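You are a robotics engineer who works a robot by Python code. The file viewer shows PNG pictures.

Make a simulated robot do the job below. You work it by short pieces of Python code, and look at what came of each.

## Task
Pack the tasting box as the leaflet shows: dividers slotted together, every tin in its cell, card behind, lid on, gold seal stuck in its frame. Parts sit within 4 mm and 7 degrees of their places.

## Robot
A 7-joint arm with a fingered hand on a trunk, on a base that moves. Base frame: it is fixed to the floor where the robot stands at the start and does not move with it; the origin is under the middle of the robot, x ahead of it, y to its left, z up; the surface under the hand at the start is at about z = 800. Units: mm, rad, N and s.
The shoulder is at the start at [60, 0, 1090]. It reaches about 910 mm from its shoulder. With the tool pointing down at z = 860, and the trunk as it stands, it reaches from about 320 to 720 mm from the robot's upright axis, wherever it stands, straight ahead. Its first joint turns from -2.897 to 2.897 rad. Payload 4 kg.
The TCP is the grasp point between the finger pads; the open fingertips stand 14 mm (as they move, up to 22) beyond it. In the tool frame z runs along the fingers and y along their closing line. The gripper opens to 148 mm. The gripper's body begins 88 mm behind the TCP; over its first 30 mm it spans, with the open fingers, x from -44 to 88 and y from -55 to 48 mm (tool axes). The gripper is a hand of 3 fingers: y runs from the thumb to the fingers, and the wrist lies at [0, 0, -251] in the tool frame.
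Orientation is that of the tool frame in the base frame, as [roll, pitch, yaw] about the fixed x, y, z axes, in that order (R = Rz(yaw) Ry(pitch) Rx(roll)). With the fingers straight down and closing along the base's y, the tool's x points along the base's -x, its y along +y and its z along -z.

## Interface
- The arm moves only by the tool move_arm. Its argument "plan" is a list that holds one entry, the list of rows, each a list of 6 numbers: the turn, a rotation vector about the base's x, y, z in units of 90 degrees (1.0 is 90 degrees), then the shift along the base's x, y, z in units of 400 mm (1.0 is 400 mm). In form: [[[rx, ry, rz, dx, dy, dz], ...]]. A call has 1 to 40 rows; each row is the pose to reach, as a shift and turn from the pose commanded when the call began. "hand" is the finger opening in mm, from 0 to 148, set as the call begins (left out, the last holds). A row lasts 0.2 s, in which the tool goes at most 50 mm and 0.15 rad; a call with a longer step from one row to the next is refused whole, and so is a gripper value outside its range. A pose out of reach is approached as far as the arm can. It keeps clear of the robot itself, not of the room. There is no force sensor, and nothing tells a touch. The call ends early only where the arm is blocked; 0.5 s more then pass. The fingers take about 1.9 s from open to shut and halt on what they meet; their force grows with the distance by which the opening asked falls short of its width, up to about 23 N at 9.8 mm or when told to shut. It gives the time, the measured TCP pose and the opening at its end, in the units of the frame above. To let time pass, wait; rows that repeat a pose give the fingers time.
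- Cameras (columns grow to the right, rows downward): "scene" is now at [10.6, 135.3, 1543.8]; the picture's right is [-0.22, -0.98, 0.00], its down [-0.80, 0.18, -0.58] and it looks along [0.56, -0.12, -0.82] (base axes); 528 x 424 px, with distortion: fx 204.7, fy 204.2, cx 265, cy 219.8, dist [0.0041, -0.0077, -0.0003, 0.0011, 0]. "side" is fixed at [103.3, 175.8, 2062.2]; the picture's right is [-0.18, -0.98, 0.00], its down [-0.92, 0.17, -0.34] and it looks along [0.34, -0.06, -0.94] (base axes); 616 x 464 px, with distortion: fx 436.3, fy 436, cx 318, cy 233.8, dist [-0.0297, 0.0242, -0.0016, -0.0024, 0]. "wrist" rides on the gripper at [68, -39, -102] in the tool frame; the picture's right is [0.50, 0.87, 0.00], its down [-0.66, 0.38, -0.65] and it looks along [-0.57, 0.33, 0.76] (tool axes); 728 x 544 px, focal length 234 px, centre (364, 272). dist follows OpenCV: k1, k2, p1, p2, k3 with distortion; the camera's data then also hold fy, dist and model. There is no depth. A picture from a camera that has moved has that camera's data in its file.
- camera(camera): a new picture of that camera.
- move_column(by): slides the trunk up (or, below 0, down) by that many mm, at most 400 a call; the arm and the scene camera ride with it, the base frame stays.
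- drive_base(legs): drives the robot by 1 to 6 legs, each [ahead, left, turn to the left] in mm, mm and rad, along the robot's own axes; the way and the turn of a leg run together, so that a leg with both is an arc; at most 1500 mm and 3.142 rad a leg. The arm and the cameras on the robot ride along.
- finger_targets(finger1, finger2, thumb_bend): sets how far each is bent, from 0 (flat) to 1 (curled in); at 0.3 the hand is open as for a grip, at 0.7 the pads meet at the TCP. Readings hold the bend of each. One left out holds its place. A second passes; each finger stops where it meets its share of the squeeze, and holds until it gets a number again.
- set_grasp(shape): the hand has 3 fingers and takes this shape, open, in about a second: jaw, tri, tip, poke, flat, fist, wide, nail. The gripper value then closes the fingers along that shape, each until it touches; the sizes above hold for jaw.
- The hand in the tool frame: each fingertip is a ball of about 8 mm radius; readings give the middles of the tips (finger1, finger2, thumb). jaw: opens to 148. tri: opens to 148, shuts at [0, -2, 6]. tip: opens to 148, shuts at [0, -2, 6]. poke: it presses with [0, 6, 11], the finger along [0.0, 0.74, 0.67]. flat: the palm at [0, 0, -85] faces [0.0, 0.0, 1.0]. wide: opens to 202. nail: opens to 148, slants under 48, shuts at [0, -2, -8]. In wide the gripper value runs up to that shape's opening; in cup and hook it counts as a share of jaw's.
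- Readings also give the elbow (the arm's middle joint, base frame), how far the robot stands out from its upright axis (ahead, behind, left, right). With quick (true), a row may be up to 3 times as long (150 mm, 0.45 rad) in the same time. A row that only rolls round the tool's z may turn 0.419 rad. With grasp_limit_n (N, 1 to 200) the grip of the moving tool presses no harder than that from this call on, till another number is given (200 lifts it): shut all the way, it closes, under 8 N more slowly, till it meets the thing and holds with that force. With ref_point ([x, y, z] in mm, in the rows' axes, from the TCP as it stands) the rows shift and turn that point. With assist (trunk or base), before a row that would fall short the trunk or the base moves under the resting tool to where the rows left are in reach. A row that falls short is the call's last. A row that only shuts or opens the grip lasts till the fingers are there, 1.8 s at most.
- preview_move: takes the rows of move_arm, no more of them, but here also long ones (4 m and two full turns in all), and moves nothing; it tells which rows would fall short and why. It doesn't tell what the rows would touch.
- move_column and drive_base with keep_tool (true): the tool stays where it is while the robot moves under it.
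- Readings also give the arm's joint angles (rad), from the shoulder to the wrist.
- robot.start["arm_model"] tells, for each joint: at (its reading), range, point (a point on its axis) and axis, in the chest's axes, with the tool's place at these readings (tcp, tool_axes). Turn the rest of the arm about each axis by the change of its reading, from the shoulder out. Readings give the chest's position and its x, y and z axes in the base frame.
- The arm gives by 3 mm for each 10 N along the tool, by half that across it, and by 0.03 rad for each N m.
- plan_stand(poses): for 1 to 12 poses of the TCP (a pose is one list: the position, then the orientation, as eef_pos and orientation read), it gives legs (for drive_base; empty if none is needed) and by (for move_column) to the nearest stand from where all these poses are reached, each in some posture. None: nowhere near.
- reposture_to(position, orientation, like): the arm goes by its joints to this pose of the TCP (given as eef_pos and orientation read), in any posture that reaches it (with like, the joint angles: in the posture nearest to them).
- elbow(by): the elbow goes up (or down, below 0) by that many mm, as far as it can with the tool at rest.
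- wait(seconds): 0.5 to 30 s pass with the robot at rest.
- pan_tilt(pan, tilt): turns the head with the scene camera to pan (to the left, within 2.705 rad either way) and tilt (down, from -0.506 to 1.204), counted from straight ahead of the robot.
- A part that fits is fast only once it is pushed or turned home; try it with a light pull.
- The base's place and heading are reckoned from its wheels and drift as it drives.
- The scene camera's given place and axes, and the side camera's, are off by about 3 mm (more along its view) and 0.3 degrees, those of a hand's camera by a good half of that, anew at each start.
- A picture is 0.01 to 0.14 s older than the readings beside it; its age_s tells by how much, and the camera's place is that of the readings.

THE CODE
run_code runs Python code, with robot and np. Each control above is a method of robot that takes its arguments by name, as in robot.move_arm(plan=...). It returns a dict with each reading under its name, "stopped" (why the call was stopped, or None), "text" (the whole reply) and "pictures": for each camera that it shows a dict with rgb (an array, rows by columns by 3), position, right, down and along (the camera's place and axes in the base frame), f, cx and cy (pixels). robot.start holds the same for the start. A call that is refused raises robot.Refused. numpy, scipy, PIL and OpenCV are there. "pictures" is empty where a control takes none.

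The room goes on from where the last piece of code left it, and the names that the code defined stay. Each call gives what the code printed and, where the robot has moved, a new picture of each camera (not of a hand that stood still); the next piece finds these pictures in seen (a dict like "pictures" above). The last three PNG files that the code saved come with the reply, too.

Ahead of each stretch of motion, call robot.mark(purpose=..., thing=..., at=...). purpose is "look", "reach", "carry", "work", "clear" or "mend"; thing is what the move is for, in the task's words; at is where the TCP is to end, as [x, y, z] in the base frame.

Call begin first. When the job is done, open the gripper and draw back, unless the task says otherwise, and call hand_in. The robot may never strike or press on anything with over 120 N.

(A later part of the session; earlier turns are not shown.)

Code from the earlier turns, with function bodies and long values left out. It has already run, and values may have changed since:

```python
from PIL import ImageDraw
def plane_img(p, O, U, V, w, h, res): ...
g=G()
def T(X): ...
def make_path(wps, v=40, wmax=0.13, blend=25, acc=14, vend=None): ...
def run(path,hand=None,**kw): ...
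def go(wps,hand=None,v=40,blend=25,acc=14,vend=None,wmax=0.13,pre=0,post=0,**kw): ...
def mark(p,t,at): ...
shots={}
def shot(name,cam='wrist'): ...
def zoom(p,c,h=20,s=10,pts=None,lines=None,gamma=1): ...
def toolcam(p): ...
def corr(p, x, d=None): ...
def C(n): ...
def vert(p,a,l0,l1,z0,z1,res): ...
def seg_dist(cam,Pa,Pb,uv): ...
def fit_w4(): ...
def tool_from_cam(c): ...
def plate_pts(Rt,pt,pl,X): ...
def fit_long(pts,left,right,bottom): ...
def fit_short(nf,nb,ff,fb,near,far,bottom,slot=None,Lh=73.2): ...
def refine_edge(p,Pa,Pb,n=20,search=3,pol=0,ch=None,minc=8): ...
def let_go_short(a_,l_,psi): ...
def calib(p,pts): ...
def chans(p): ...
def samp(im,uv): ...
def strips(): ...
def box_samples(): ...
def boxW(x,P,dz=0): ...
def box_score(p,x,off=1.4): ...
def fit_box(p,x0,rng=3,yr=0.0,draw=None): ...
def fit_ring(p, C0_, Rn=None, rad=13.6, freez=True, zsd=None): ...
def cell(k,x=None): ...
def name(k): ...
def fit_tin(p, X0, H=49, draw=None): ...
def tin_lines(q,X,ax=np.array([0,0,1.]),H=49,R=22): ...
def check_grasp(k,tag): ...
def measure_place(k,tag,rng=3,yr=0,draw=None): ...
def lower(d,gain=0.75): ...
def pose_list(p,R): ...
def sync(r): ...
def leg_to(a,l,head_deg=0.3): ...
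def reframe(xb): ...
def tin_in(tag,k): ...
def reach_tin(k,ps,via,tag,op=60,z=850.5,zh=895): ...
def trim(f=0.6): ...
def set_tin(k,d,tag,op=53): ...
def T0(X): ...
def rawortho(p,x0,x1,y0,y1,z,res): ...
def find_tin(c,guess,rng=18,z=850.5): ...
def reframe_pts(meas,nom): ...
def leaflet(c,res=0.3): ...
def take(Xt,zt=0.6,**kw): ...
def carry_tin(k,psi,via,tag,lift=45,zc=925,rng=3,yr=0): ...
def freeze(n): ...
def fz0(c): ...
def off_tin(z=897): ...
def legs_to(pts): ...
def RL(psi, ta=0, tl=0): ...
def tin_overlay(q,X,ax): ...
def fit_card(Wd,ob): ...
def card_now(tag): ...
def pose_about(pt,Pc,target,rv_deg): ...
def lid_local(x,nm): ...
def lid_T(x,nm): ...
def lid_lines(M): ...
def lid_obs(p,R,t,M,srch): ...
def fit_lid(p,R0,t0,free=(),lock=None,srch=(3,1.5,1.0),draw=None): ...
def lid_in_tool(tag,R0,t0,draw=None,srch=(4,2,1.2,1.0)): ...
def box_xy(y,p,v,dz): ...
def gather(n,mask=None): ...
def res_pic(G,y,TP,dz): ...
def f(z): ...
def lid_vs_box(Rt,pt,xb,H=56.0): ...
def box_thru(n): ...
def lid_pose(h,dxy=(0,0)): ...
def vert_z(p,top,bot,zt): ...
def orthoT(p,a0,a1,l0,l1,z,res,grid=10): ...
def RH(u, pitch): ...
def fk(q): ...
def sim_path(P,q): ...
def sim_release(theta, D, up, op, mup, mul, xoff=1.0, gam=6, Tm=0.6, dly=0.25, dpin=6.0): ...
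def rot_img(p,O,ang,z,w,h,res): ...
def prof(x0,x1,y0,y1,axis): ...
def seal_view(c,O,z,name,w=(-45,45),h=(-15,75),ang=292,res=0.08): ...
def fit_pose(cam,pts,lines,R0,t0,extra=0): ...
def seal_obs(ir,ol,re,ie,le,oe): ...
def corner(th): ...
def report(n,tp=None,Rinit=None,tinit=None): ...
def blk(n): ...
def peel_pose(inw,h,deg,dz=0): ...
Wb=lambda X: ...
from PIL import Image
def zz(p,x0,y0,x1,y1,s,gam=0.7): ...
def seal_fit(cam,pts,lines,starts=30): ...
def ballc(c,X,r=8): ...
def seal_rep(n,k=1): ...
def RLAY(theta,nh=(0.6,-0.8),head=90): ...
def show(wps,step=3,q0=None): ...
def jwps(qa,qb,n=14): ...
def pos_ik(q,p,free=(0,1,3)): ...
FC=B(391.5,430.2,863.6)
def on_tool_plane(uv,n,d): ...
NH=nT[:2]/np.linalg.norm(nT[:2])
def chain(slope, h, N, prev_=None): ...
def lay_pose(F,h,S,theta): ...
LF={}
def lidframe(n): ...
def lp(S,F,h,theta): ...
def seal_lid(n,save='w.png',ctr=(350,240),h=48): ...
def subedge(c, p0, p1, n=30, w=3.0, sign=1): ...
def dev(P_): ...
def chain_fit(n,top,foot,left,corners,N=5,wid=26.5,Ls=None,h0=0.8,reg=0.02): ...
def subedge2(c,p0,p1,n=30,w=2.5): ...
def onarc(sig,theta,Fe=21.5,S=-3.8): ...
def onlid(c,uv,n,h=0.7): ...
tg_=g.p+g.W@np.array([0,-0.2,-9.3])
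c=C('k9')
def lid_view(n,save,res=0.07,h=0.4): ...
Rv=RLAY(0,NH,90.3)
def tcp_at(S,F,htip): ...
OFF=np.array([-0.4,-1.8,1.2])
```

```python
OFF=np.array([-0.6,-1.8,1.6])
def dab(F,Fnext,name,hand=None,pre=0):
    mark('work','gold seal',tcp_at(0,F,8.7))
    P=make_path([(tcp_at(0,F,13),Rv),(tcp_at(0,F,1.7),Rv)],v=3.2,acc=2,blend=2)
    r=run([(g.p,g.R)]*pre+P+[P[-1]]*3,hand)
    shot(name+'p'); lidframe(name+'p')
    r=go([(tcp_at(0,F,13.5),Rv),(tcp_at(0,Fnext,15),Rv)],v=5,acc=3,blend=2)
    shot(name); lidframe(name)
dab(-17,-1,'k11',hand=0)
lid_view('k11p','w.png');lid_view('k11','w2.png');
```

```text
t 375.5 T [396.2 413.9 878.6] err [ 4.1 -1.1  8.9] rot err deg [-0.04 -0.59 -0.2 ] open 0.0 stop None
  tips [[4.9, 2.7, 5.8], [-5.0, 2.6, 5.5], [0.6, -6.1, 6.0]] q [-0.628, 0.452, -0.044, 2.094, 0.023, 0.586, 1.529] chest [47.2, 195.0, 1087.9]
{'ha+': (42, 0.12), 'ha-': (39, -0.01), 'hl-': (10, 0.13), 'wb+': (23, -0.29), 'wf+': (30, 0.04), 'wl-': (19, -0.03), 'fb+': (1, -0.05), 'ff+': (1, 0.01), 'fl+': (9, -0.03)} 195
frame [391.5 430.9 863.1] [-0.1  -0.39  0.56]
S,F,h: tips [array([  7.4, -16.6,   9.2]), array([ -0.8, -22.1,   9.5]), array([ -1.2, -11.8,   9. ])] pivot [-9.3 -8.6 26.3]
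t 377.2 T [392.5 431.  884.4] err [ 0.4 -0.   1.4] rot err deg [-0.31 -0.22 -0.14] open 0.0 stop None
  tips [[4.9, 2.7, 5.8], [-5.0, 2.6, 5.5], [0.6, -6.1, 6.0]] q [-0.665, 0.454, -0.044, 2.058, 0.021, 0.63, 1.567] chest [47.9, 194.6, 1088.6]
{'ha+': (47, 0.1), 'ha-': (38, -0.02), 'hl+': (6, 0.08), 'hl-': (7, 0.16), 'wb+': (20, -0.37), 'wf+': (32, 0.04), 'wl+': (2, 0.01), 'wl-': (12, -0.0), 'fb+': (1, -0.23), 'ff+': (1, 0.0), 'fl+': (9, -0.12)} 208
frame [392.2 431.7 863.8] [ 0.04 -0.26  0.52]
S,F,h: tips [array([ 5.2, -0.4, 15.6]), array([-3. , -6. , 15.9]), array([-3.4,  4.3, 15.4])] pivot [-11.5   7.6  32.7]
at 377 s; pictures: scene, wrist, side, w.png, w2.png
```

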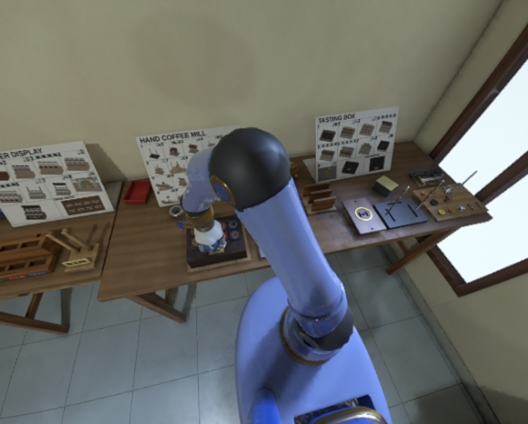

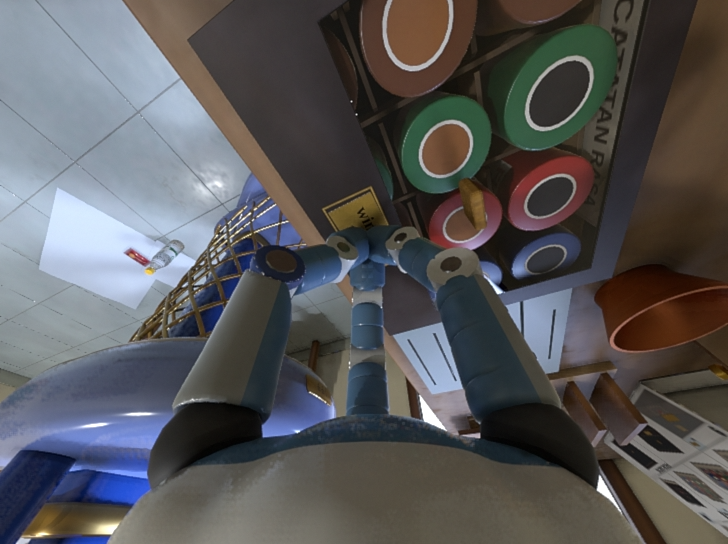

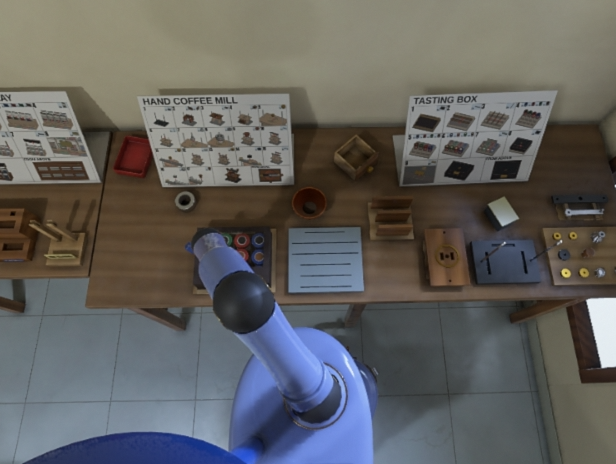

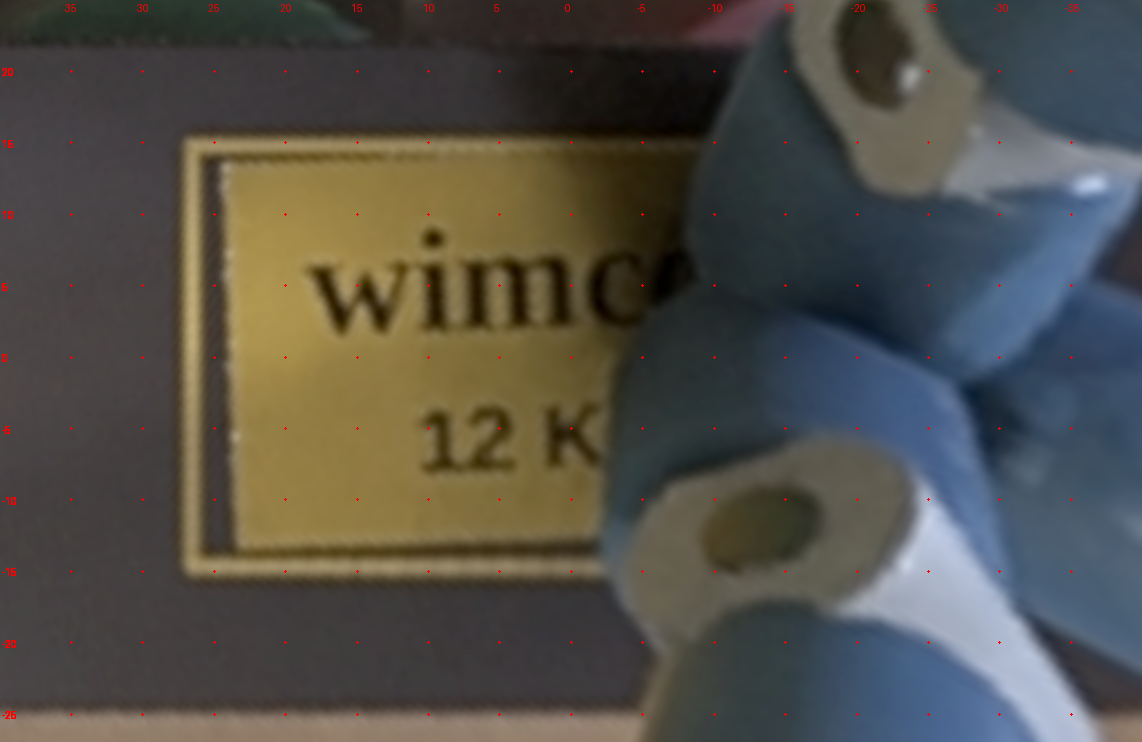

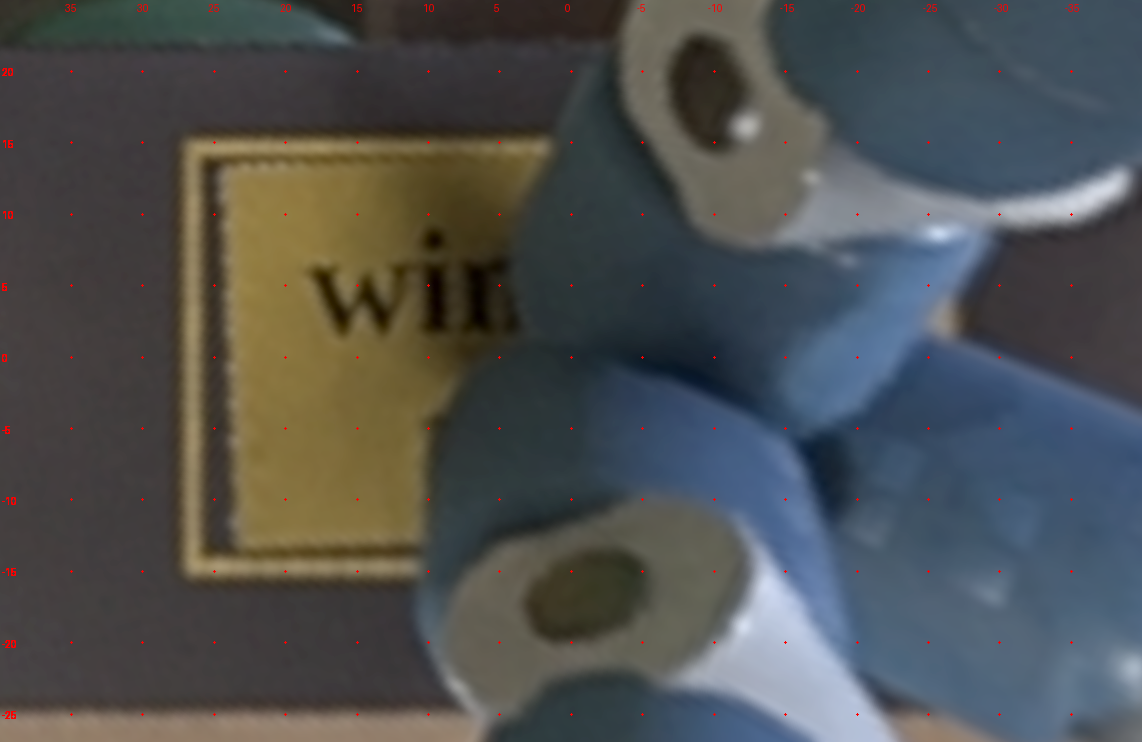

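```python
mark('work','gold seal',tcp_at(0,2,8.7))
P=make_path([(tcp_at(-0.5,-2,2.5),Rv)],v=3.2,acc=2)
r=run(P+[P[-1]]*3)
shot('k12p'); lidframe('k12p')
r=go([(tcp_at(-0.5,-2,6.8),Rv),(tcp_at(-0.5,3,6.8),Rv)],v=2,acc=1.5,blend=1.5,post=1)
shot('k12'); lidframe('k12')
lid_view('k12p','w.png');lid_view('k12','w2.png');
```

```text
t 378.9 T [393.8 429.4 879.2] err [ 2.2 -0.6  8.7] rot err deg [-0.2  -0.57 -0.14] open 0.0 stop None
  tips [[4.9, 2.7, 5.8], [-5.0, 2.6, 5.5], [0.6, -6.1, 6.0]] q [-0.663, 0.466, -0.044, 2.068, 0.023, 0.602, 1.564] chest [47.4, 194.3, 1088.7]
{'ha+': (47, 0.13), 'ha-': (36, -0.02), 'hl+': (4, 0.13), 'hl-': (8, 0.17), 'wb+': (32, -0.28), 'wf+': (31, 0.07), 'wl+': (1, 0.03), 'wl-': (11, -0.02), 'fb+': (1, -0.12), 'ff+': (1, 0.02), 'fl+': (9, -0.18), 'fl-': (1, 0.13)} 200
frame [391.8 430.9 863.6] [-0.11 -0.37  0.41]
S,F,h: tips [array([ 5.2, -1.4,  9.2]), array([-3. , -7. ,  9.4]), array([-3.4,  3.3,  8.9])] pivot [-11.5   6.6  26.3]
t 380.4 T [394.5 433.2 878.9] err [ 2.9 -1.8  4.1] rot err deg [-0.32 -0.3  -0.2 ] open 0.0 stop None
  tips [[4.9, 2.7, 5.8], [-5.0, 2.6, 5.5], [0.6, -6.1, 6.0]] q [-0.672, 0.473, -0.045, 2.056, 0.021, 0.614, 1.574] chest [47.5, 194.3, 1088.6]
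{'ha+': (47, 0.12), 'ha-': (37, -0.01), 'hl+': (6, 0.11), 'hl-': (8, 0.19), 'wb+': (32, -0.33), 'wf+': (29, 0.08), 'wl+': (2, 0.02), 'wl-': (10, 0.01), 'fb+': (1, -0.21), 'ff+': (1, 0.0), 'fl+': (9, -0.17)} 198
frame [392.  433.2 863.7] [-0.04 -0.21  0.31]
S,F,h: tips [array([4.7, 1.5, 9.2]), array([-3.4, -4.1,  9.5]), array([-3.8,  6.3,  8.9])] pivot [-11.9   9.6  26.3]
at 380 s; pictures: scene, wrist, side, w.png, w2.png
```

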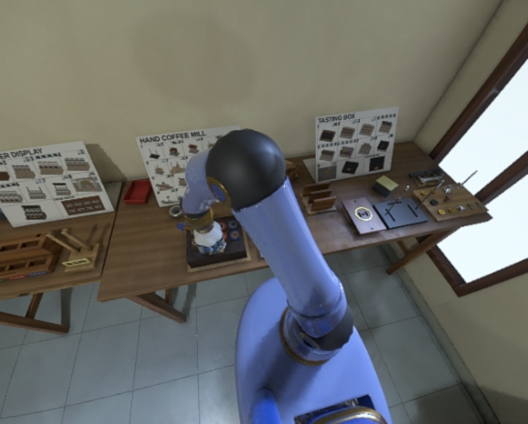

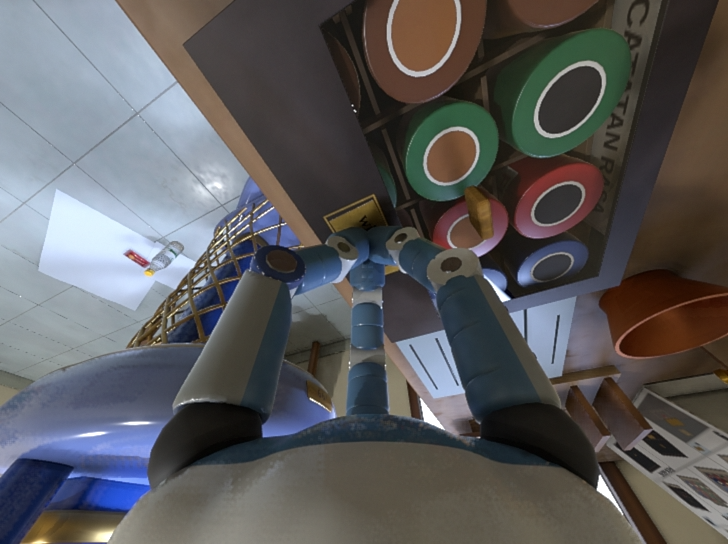

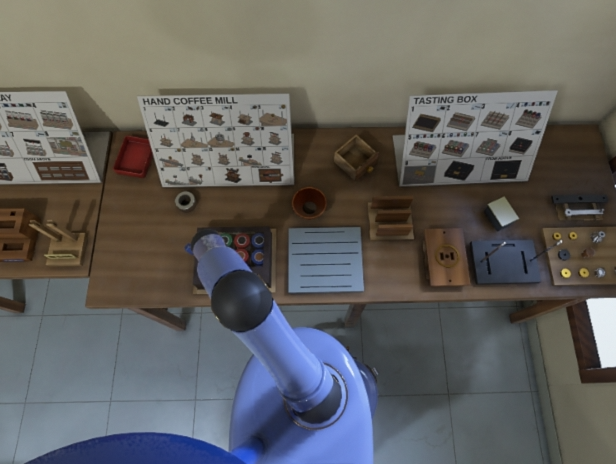

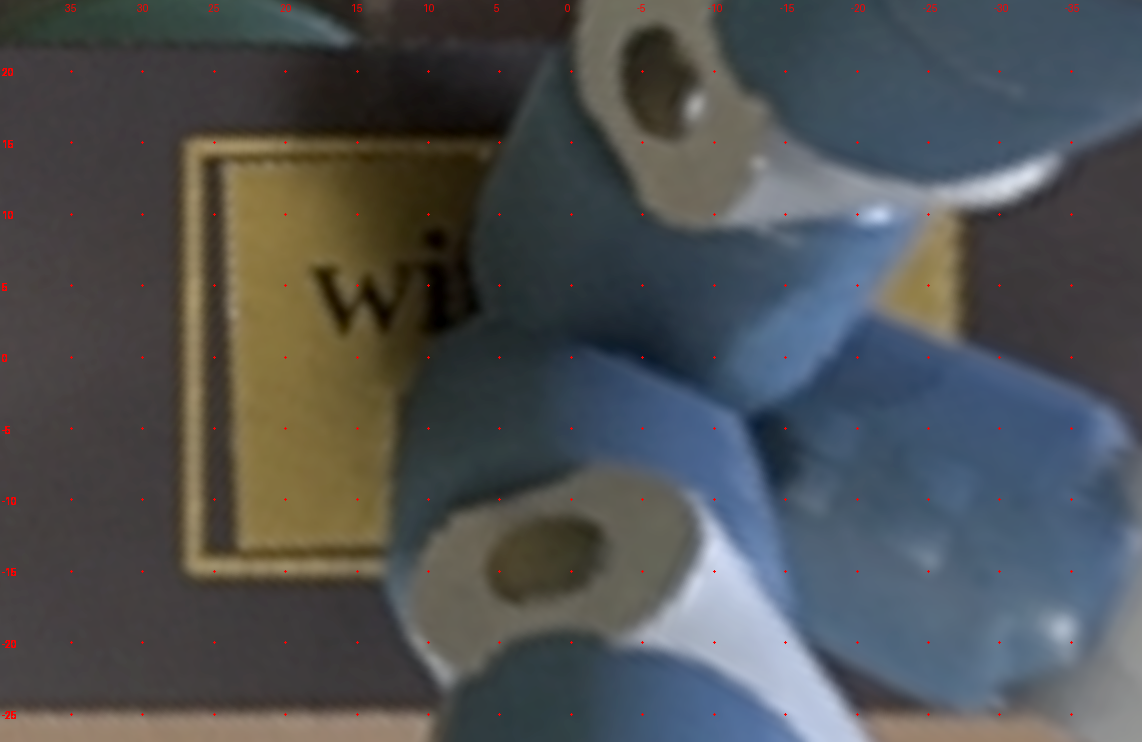

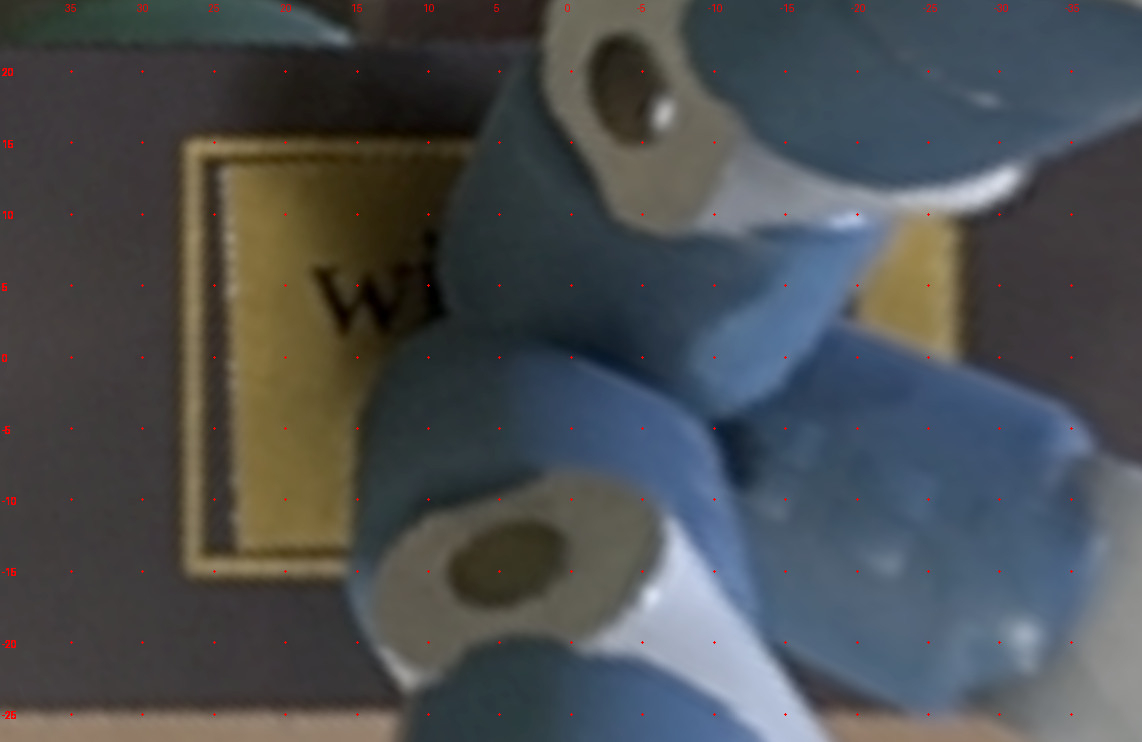

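```python
mark('work','gold seal',tcp_at(-0.5,15.5,8.7))
P=make_path([(tcp_at(-0.5,2.5,13),Rv),(tcp_at(-0.5,15.5,13),Rv),(tcp_at(-0.5,15.5,2.5),Rv)],v=4,acc=2.5,vend=2,blend=3)
r=run(P+[P[-1]]*3)
shot('k13p'); lidframe('k13p')
end_=tcp_at(-8,-5,95)
mark('clear','gold seal',end_)
r=go([(tcp_at(-0.5,15.5,16),Rv)],v=6,acc=3,vend=12)
r=go([(tcp_at(-0.5,14,35),Rv),(end_,RLAY(15,NH,90.3))],hand=90,v=20,acc=10,blend=15,post=1)
shot('k14'); lidframe('k14')
lid_view('k14','w2.png');Image.fromarray(shots['k14']['rgb']).resize((1456,1088),Image.BICUBIC).save('w.png')
```

```text
t 382.9 T [393.4 446.7 879.9] err [ 1.8 -0.8  9.4] rot err deg [-0.06 -0.47 -0.14] open 0.0 stop None
  tips [[4.9, 2.7, 5.8], [-5.0, 2.6, 5.5], [0.6, -6.1, 6.0]] q [-0.696, 0.489, -0.044, 2.028, 0.023, 0.621, 1.599] chest [46.6, 194.2, 1088.8]
{'ha+': (50, 0.16), 'ha-': (36, -0.06), 'hl+': (16, 0.03), 'hl-': (7, 0.07), 'wb+': (27, -0.25), 'wf+': (21, 0.11), 'wl+': (12, -0.22), 'wl-': (10, 0.06)} 207
frame [392.3 431.6 861.7] [-0.01 -0.41  0.39]
S,F,h: tips [array([ 4.9, 15.1,  9.2]), array([-3.3,  9.5,  9.5]), array([-3.7, 19.9,  9. ])] pivot [-11.8  23.1  26.4]
t 384.0 T [393.3 448.  885.2] err [1.7 0.5 1.2] rot err deg [-0.19 -0.28 -0.2 ] open 0.0 stop None
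  tips [[4.9, 2.7, 5.8], [-5.0, 2.6, 5.5], [0.6, -6.1, 6.0]] q [-0.698, 0.471, -0.044, 2.023, 0.023, 0.646, 1.599] chest [47.1, 194.1, 1089.4]
t 385.8 T [386.1 424.6 964.4] err [ 2.  -2.4  1.4] rot err deg [ 0.08 -0.32 -0.2 ] open 90.8 stop None
  tips [[45.7, 26.2, 5.9], [-45.8, 26.1, 5.4], [0.5, -52.8, 5.8]] q [-0.422, 0.201, 0.061, 2.164, 0.347, 0.677, 1.18] chest [47.1, 194.1, 1089.4]
{'ha+': (50, 0.02), 'ha-': (67, 0.06), 'hl+': (33, 0.11), 'hl-': (39, -0.08), 'wb+': (1, -0.49), 'wf+': (42, -0.16), 'wl+': (28, -0.18), 'wl-': (8, 0.26), 'fl+': (5, -0.05)} 296
frame [391.7 432.5 863.9] [-0.17 -0.39  0.27]
S,F,h: tips [array([45. , -0.7, 95.7]), array([-30.1, -51.2,  82.4]), array([-37.2,  36.9, 105.7])] pivot [-18.5  -1.4 113.2]
at 386 s; pictures: scene, wrist, side, w2.png, w.png
```

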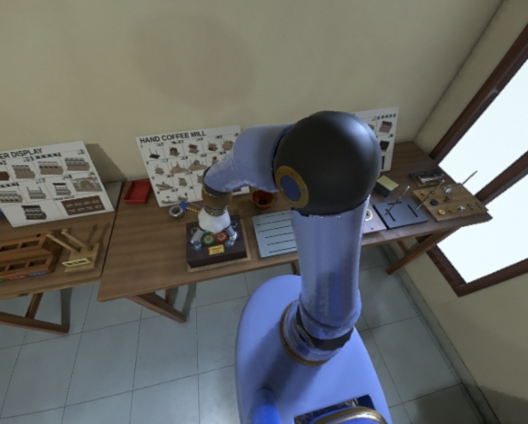

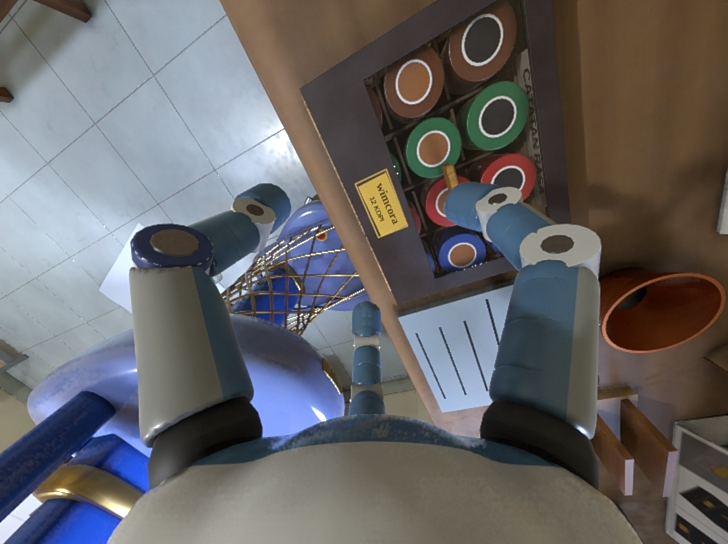

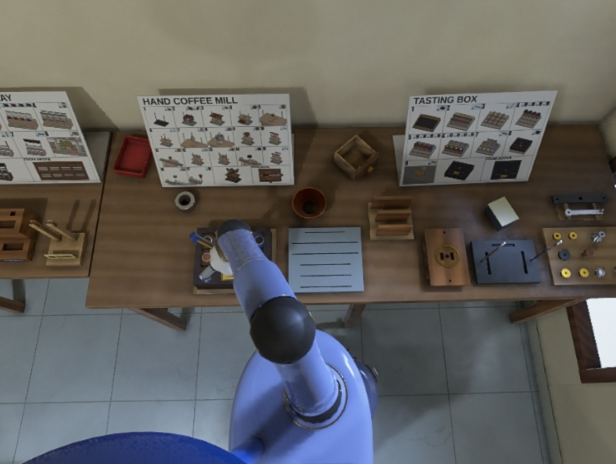

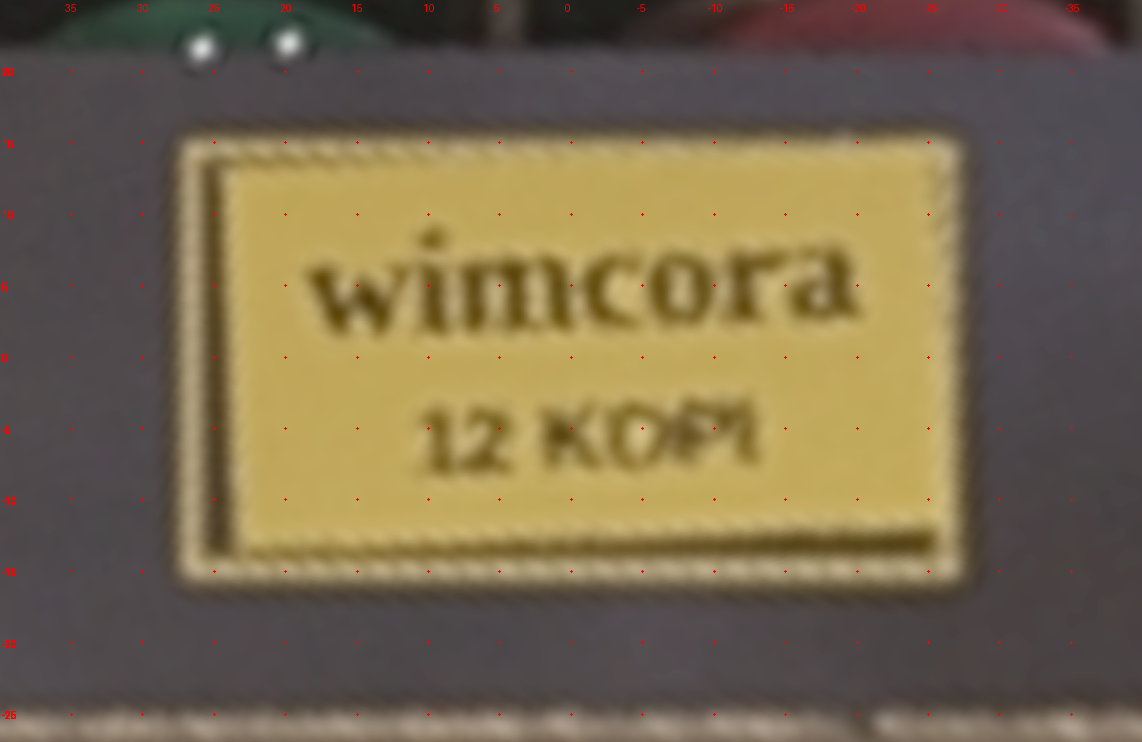

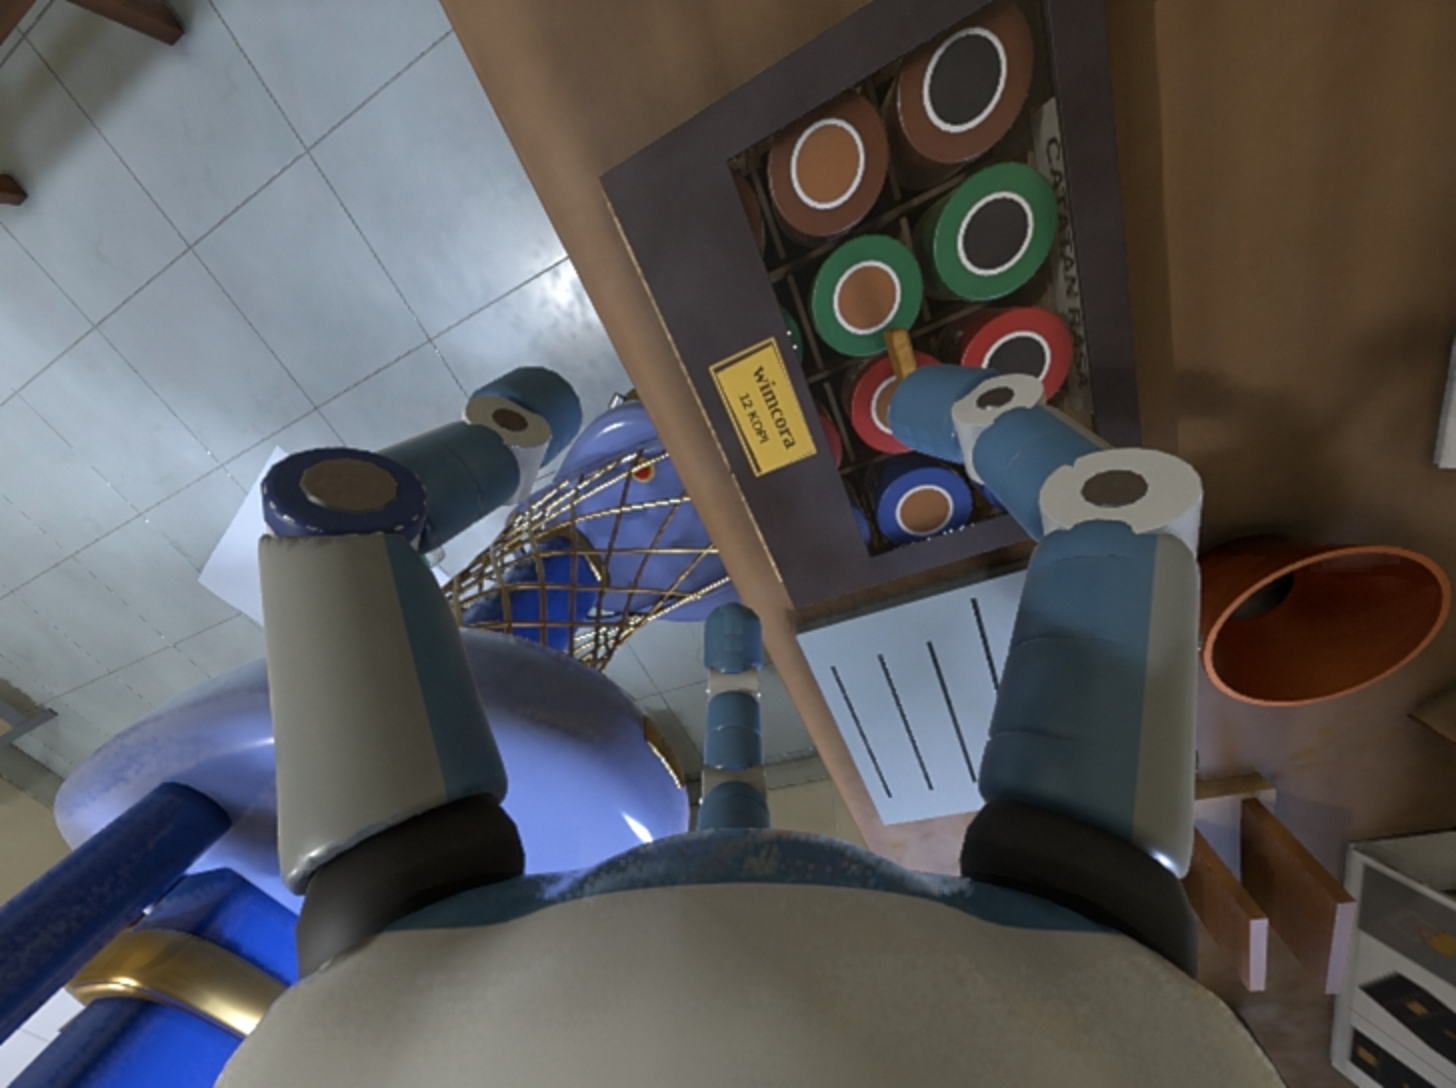

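```python
shot('kd','side'); shot('ks','scene')
s0_=robot.start['pictures']['side']
a=Image.fromarray(s0_['rgb']).crop((0,80,616,320)).resize((1540,600),Image.BICUBIC); b=Image.fromarray(shots['kd']['rgb']).crop((0,80,616,320)).resize((1540,600),Image.BICUBIC)
W=Image.new('RGB',(1540,1200));W.paste(a,(0,0));W.paste(b,(0,600));W.save('d.png')
zoom(shots['ks'],(218,243),40,12,gamma=0.8).save('s.png')
```

```text
at 386 s; pictures: d.png, s.png
```

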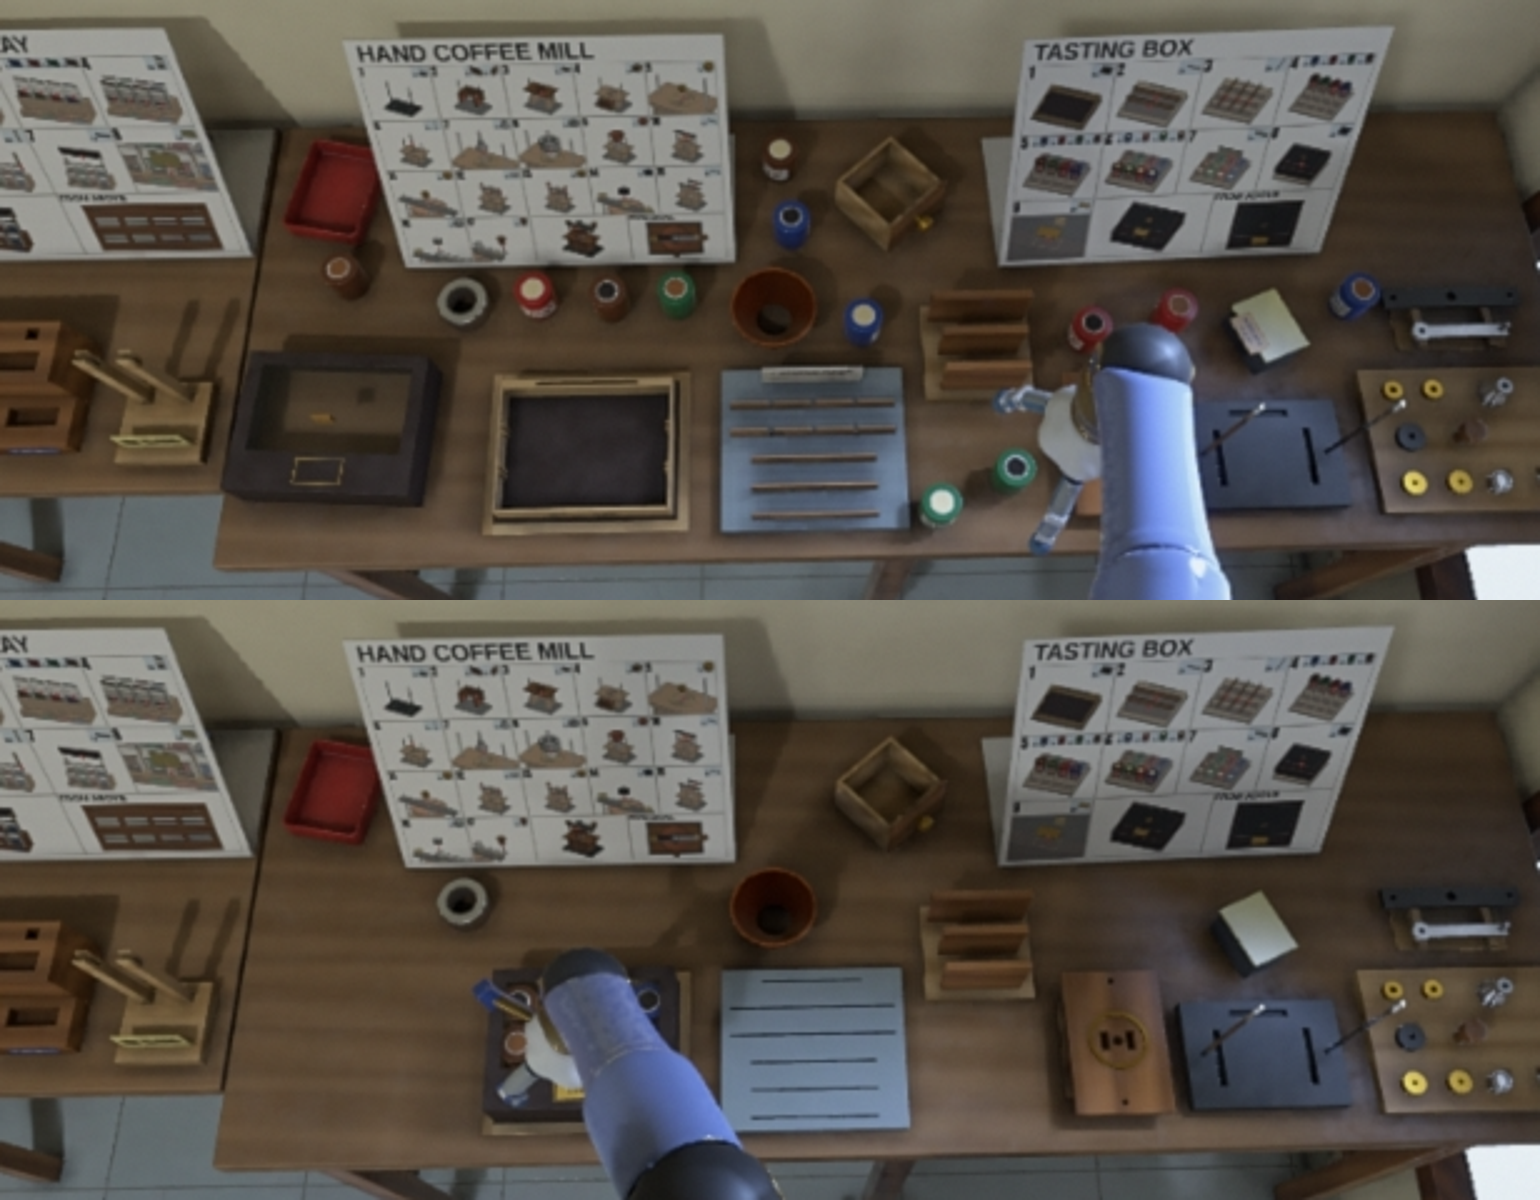

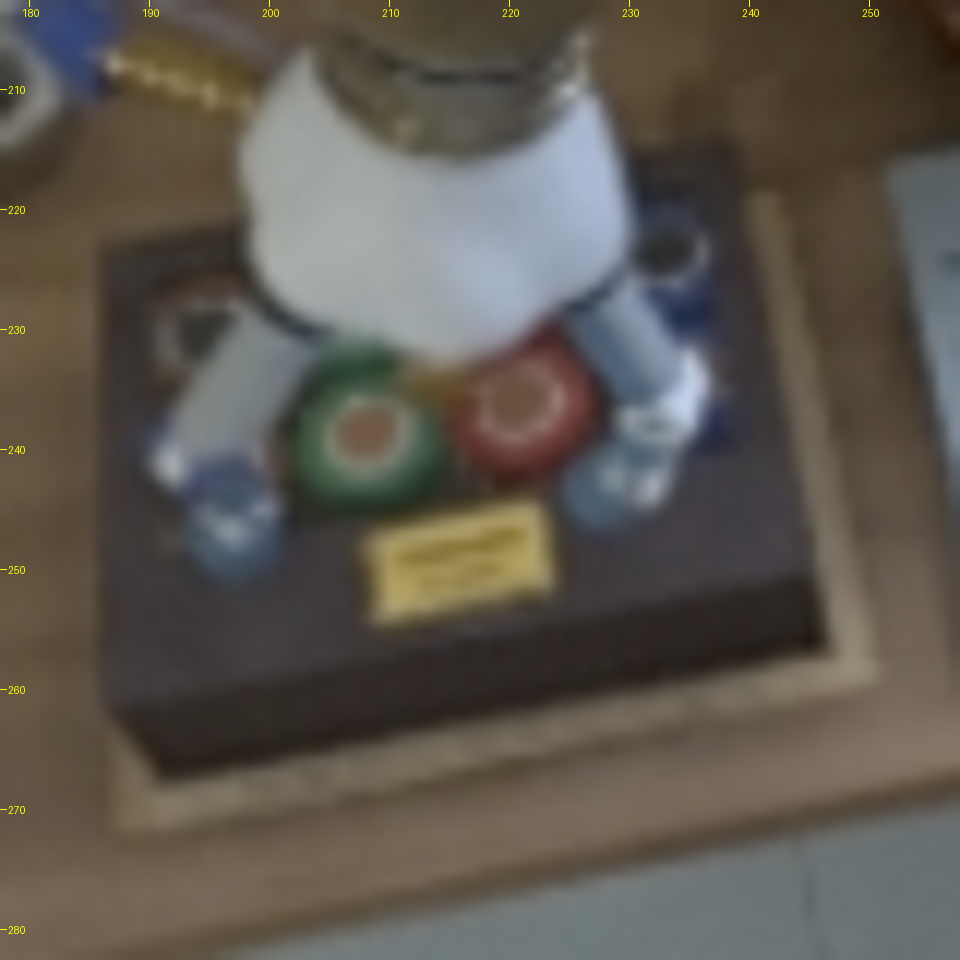

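```python
end_=g.p+g.W@np.array([0,-20,95])
mark('clear','tasting box',end_)
r=go([(end_,g.R)],v=30,acc=10)
shot('k15'); lidframe('k15');
```

```text
t 387.3 T [ 384.6  406.4 1061.5] err [ 0.5 -0.6  3.5] rot err deg [-0.01 -0.38 -0.22] open 90.8 stop None
  tips [[45.7, 26.2, 5.9], [-45.8, 26.1, 5.4], [0.5, -52.8, 5.8]] q [-0.398, 0.021, 0.033, 2.046, 0.281, 0.976, 1.244] chest [47.1, 194.1, 1089.4]
{'ha+': (57, 0.18), 'ha-': (56, -0.01), 'hl+': (48, 0.05), 'hl-': (33, 0.08), 'wb+': (14, -0.29), 'wf+': (44, -0.02), 'wl+': (29, -0.19), 'wl-': (7, -0.03)} 315
frame [392.1 432.4 863.3] [ 0.23 -0.56  0.23]
S,F,h: tips [array([ 44.6, -18.7, 192. ]), array([-30.5, -69.4, 179.3]), array([-37.6,  18.9, 202.1])] pivot [-18.9 -19.3 209.8]
at 387 s; pictures: scene, wrist, side
```

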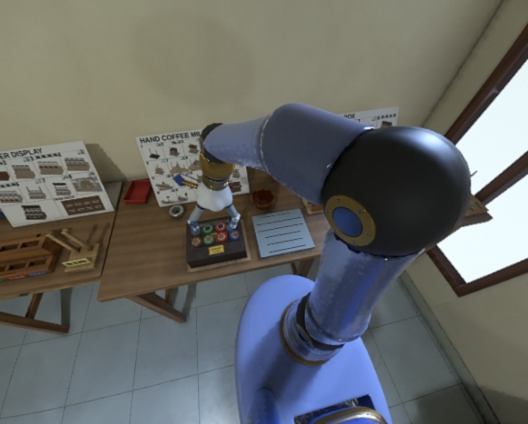

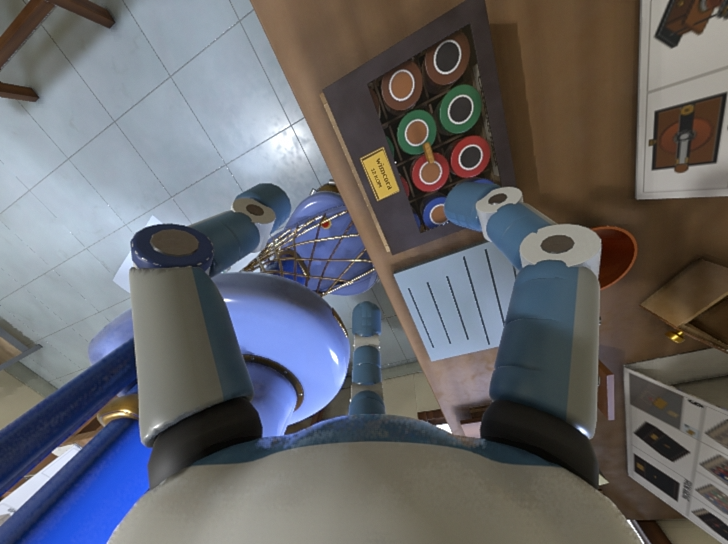

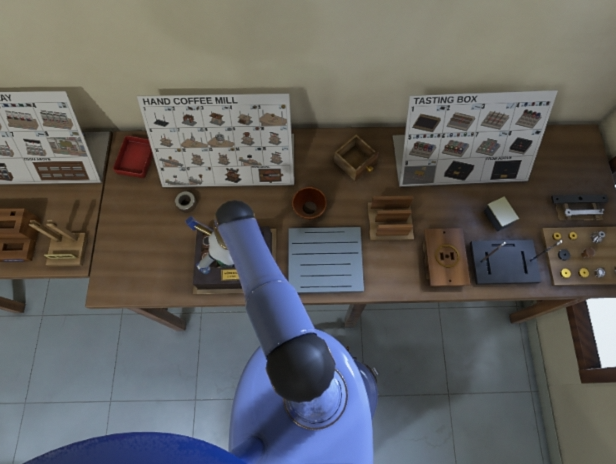

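Request:
hand_in()

```text
Handed in.
```

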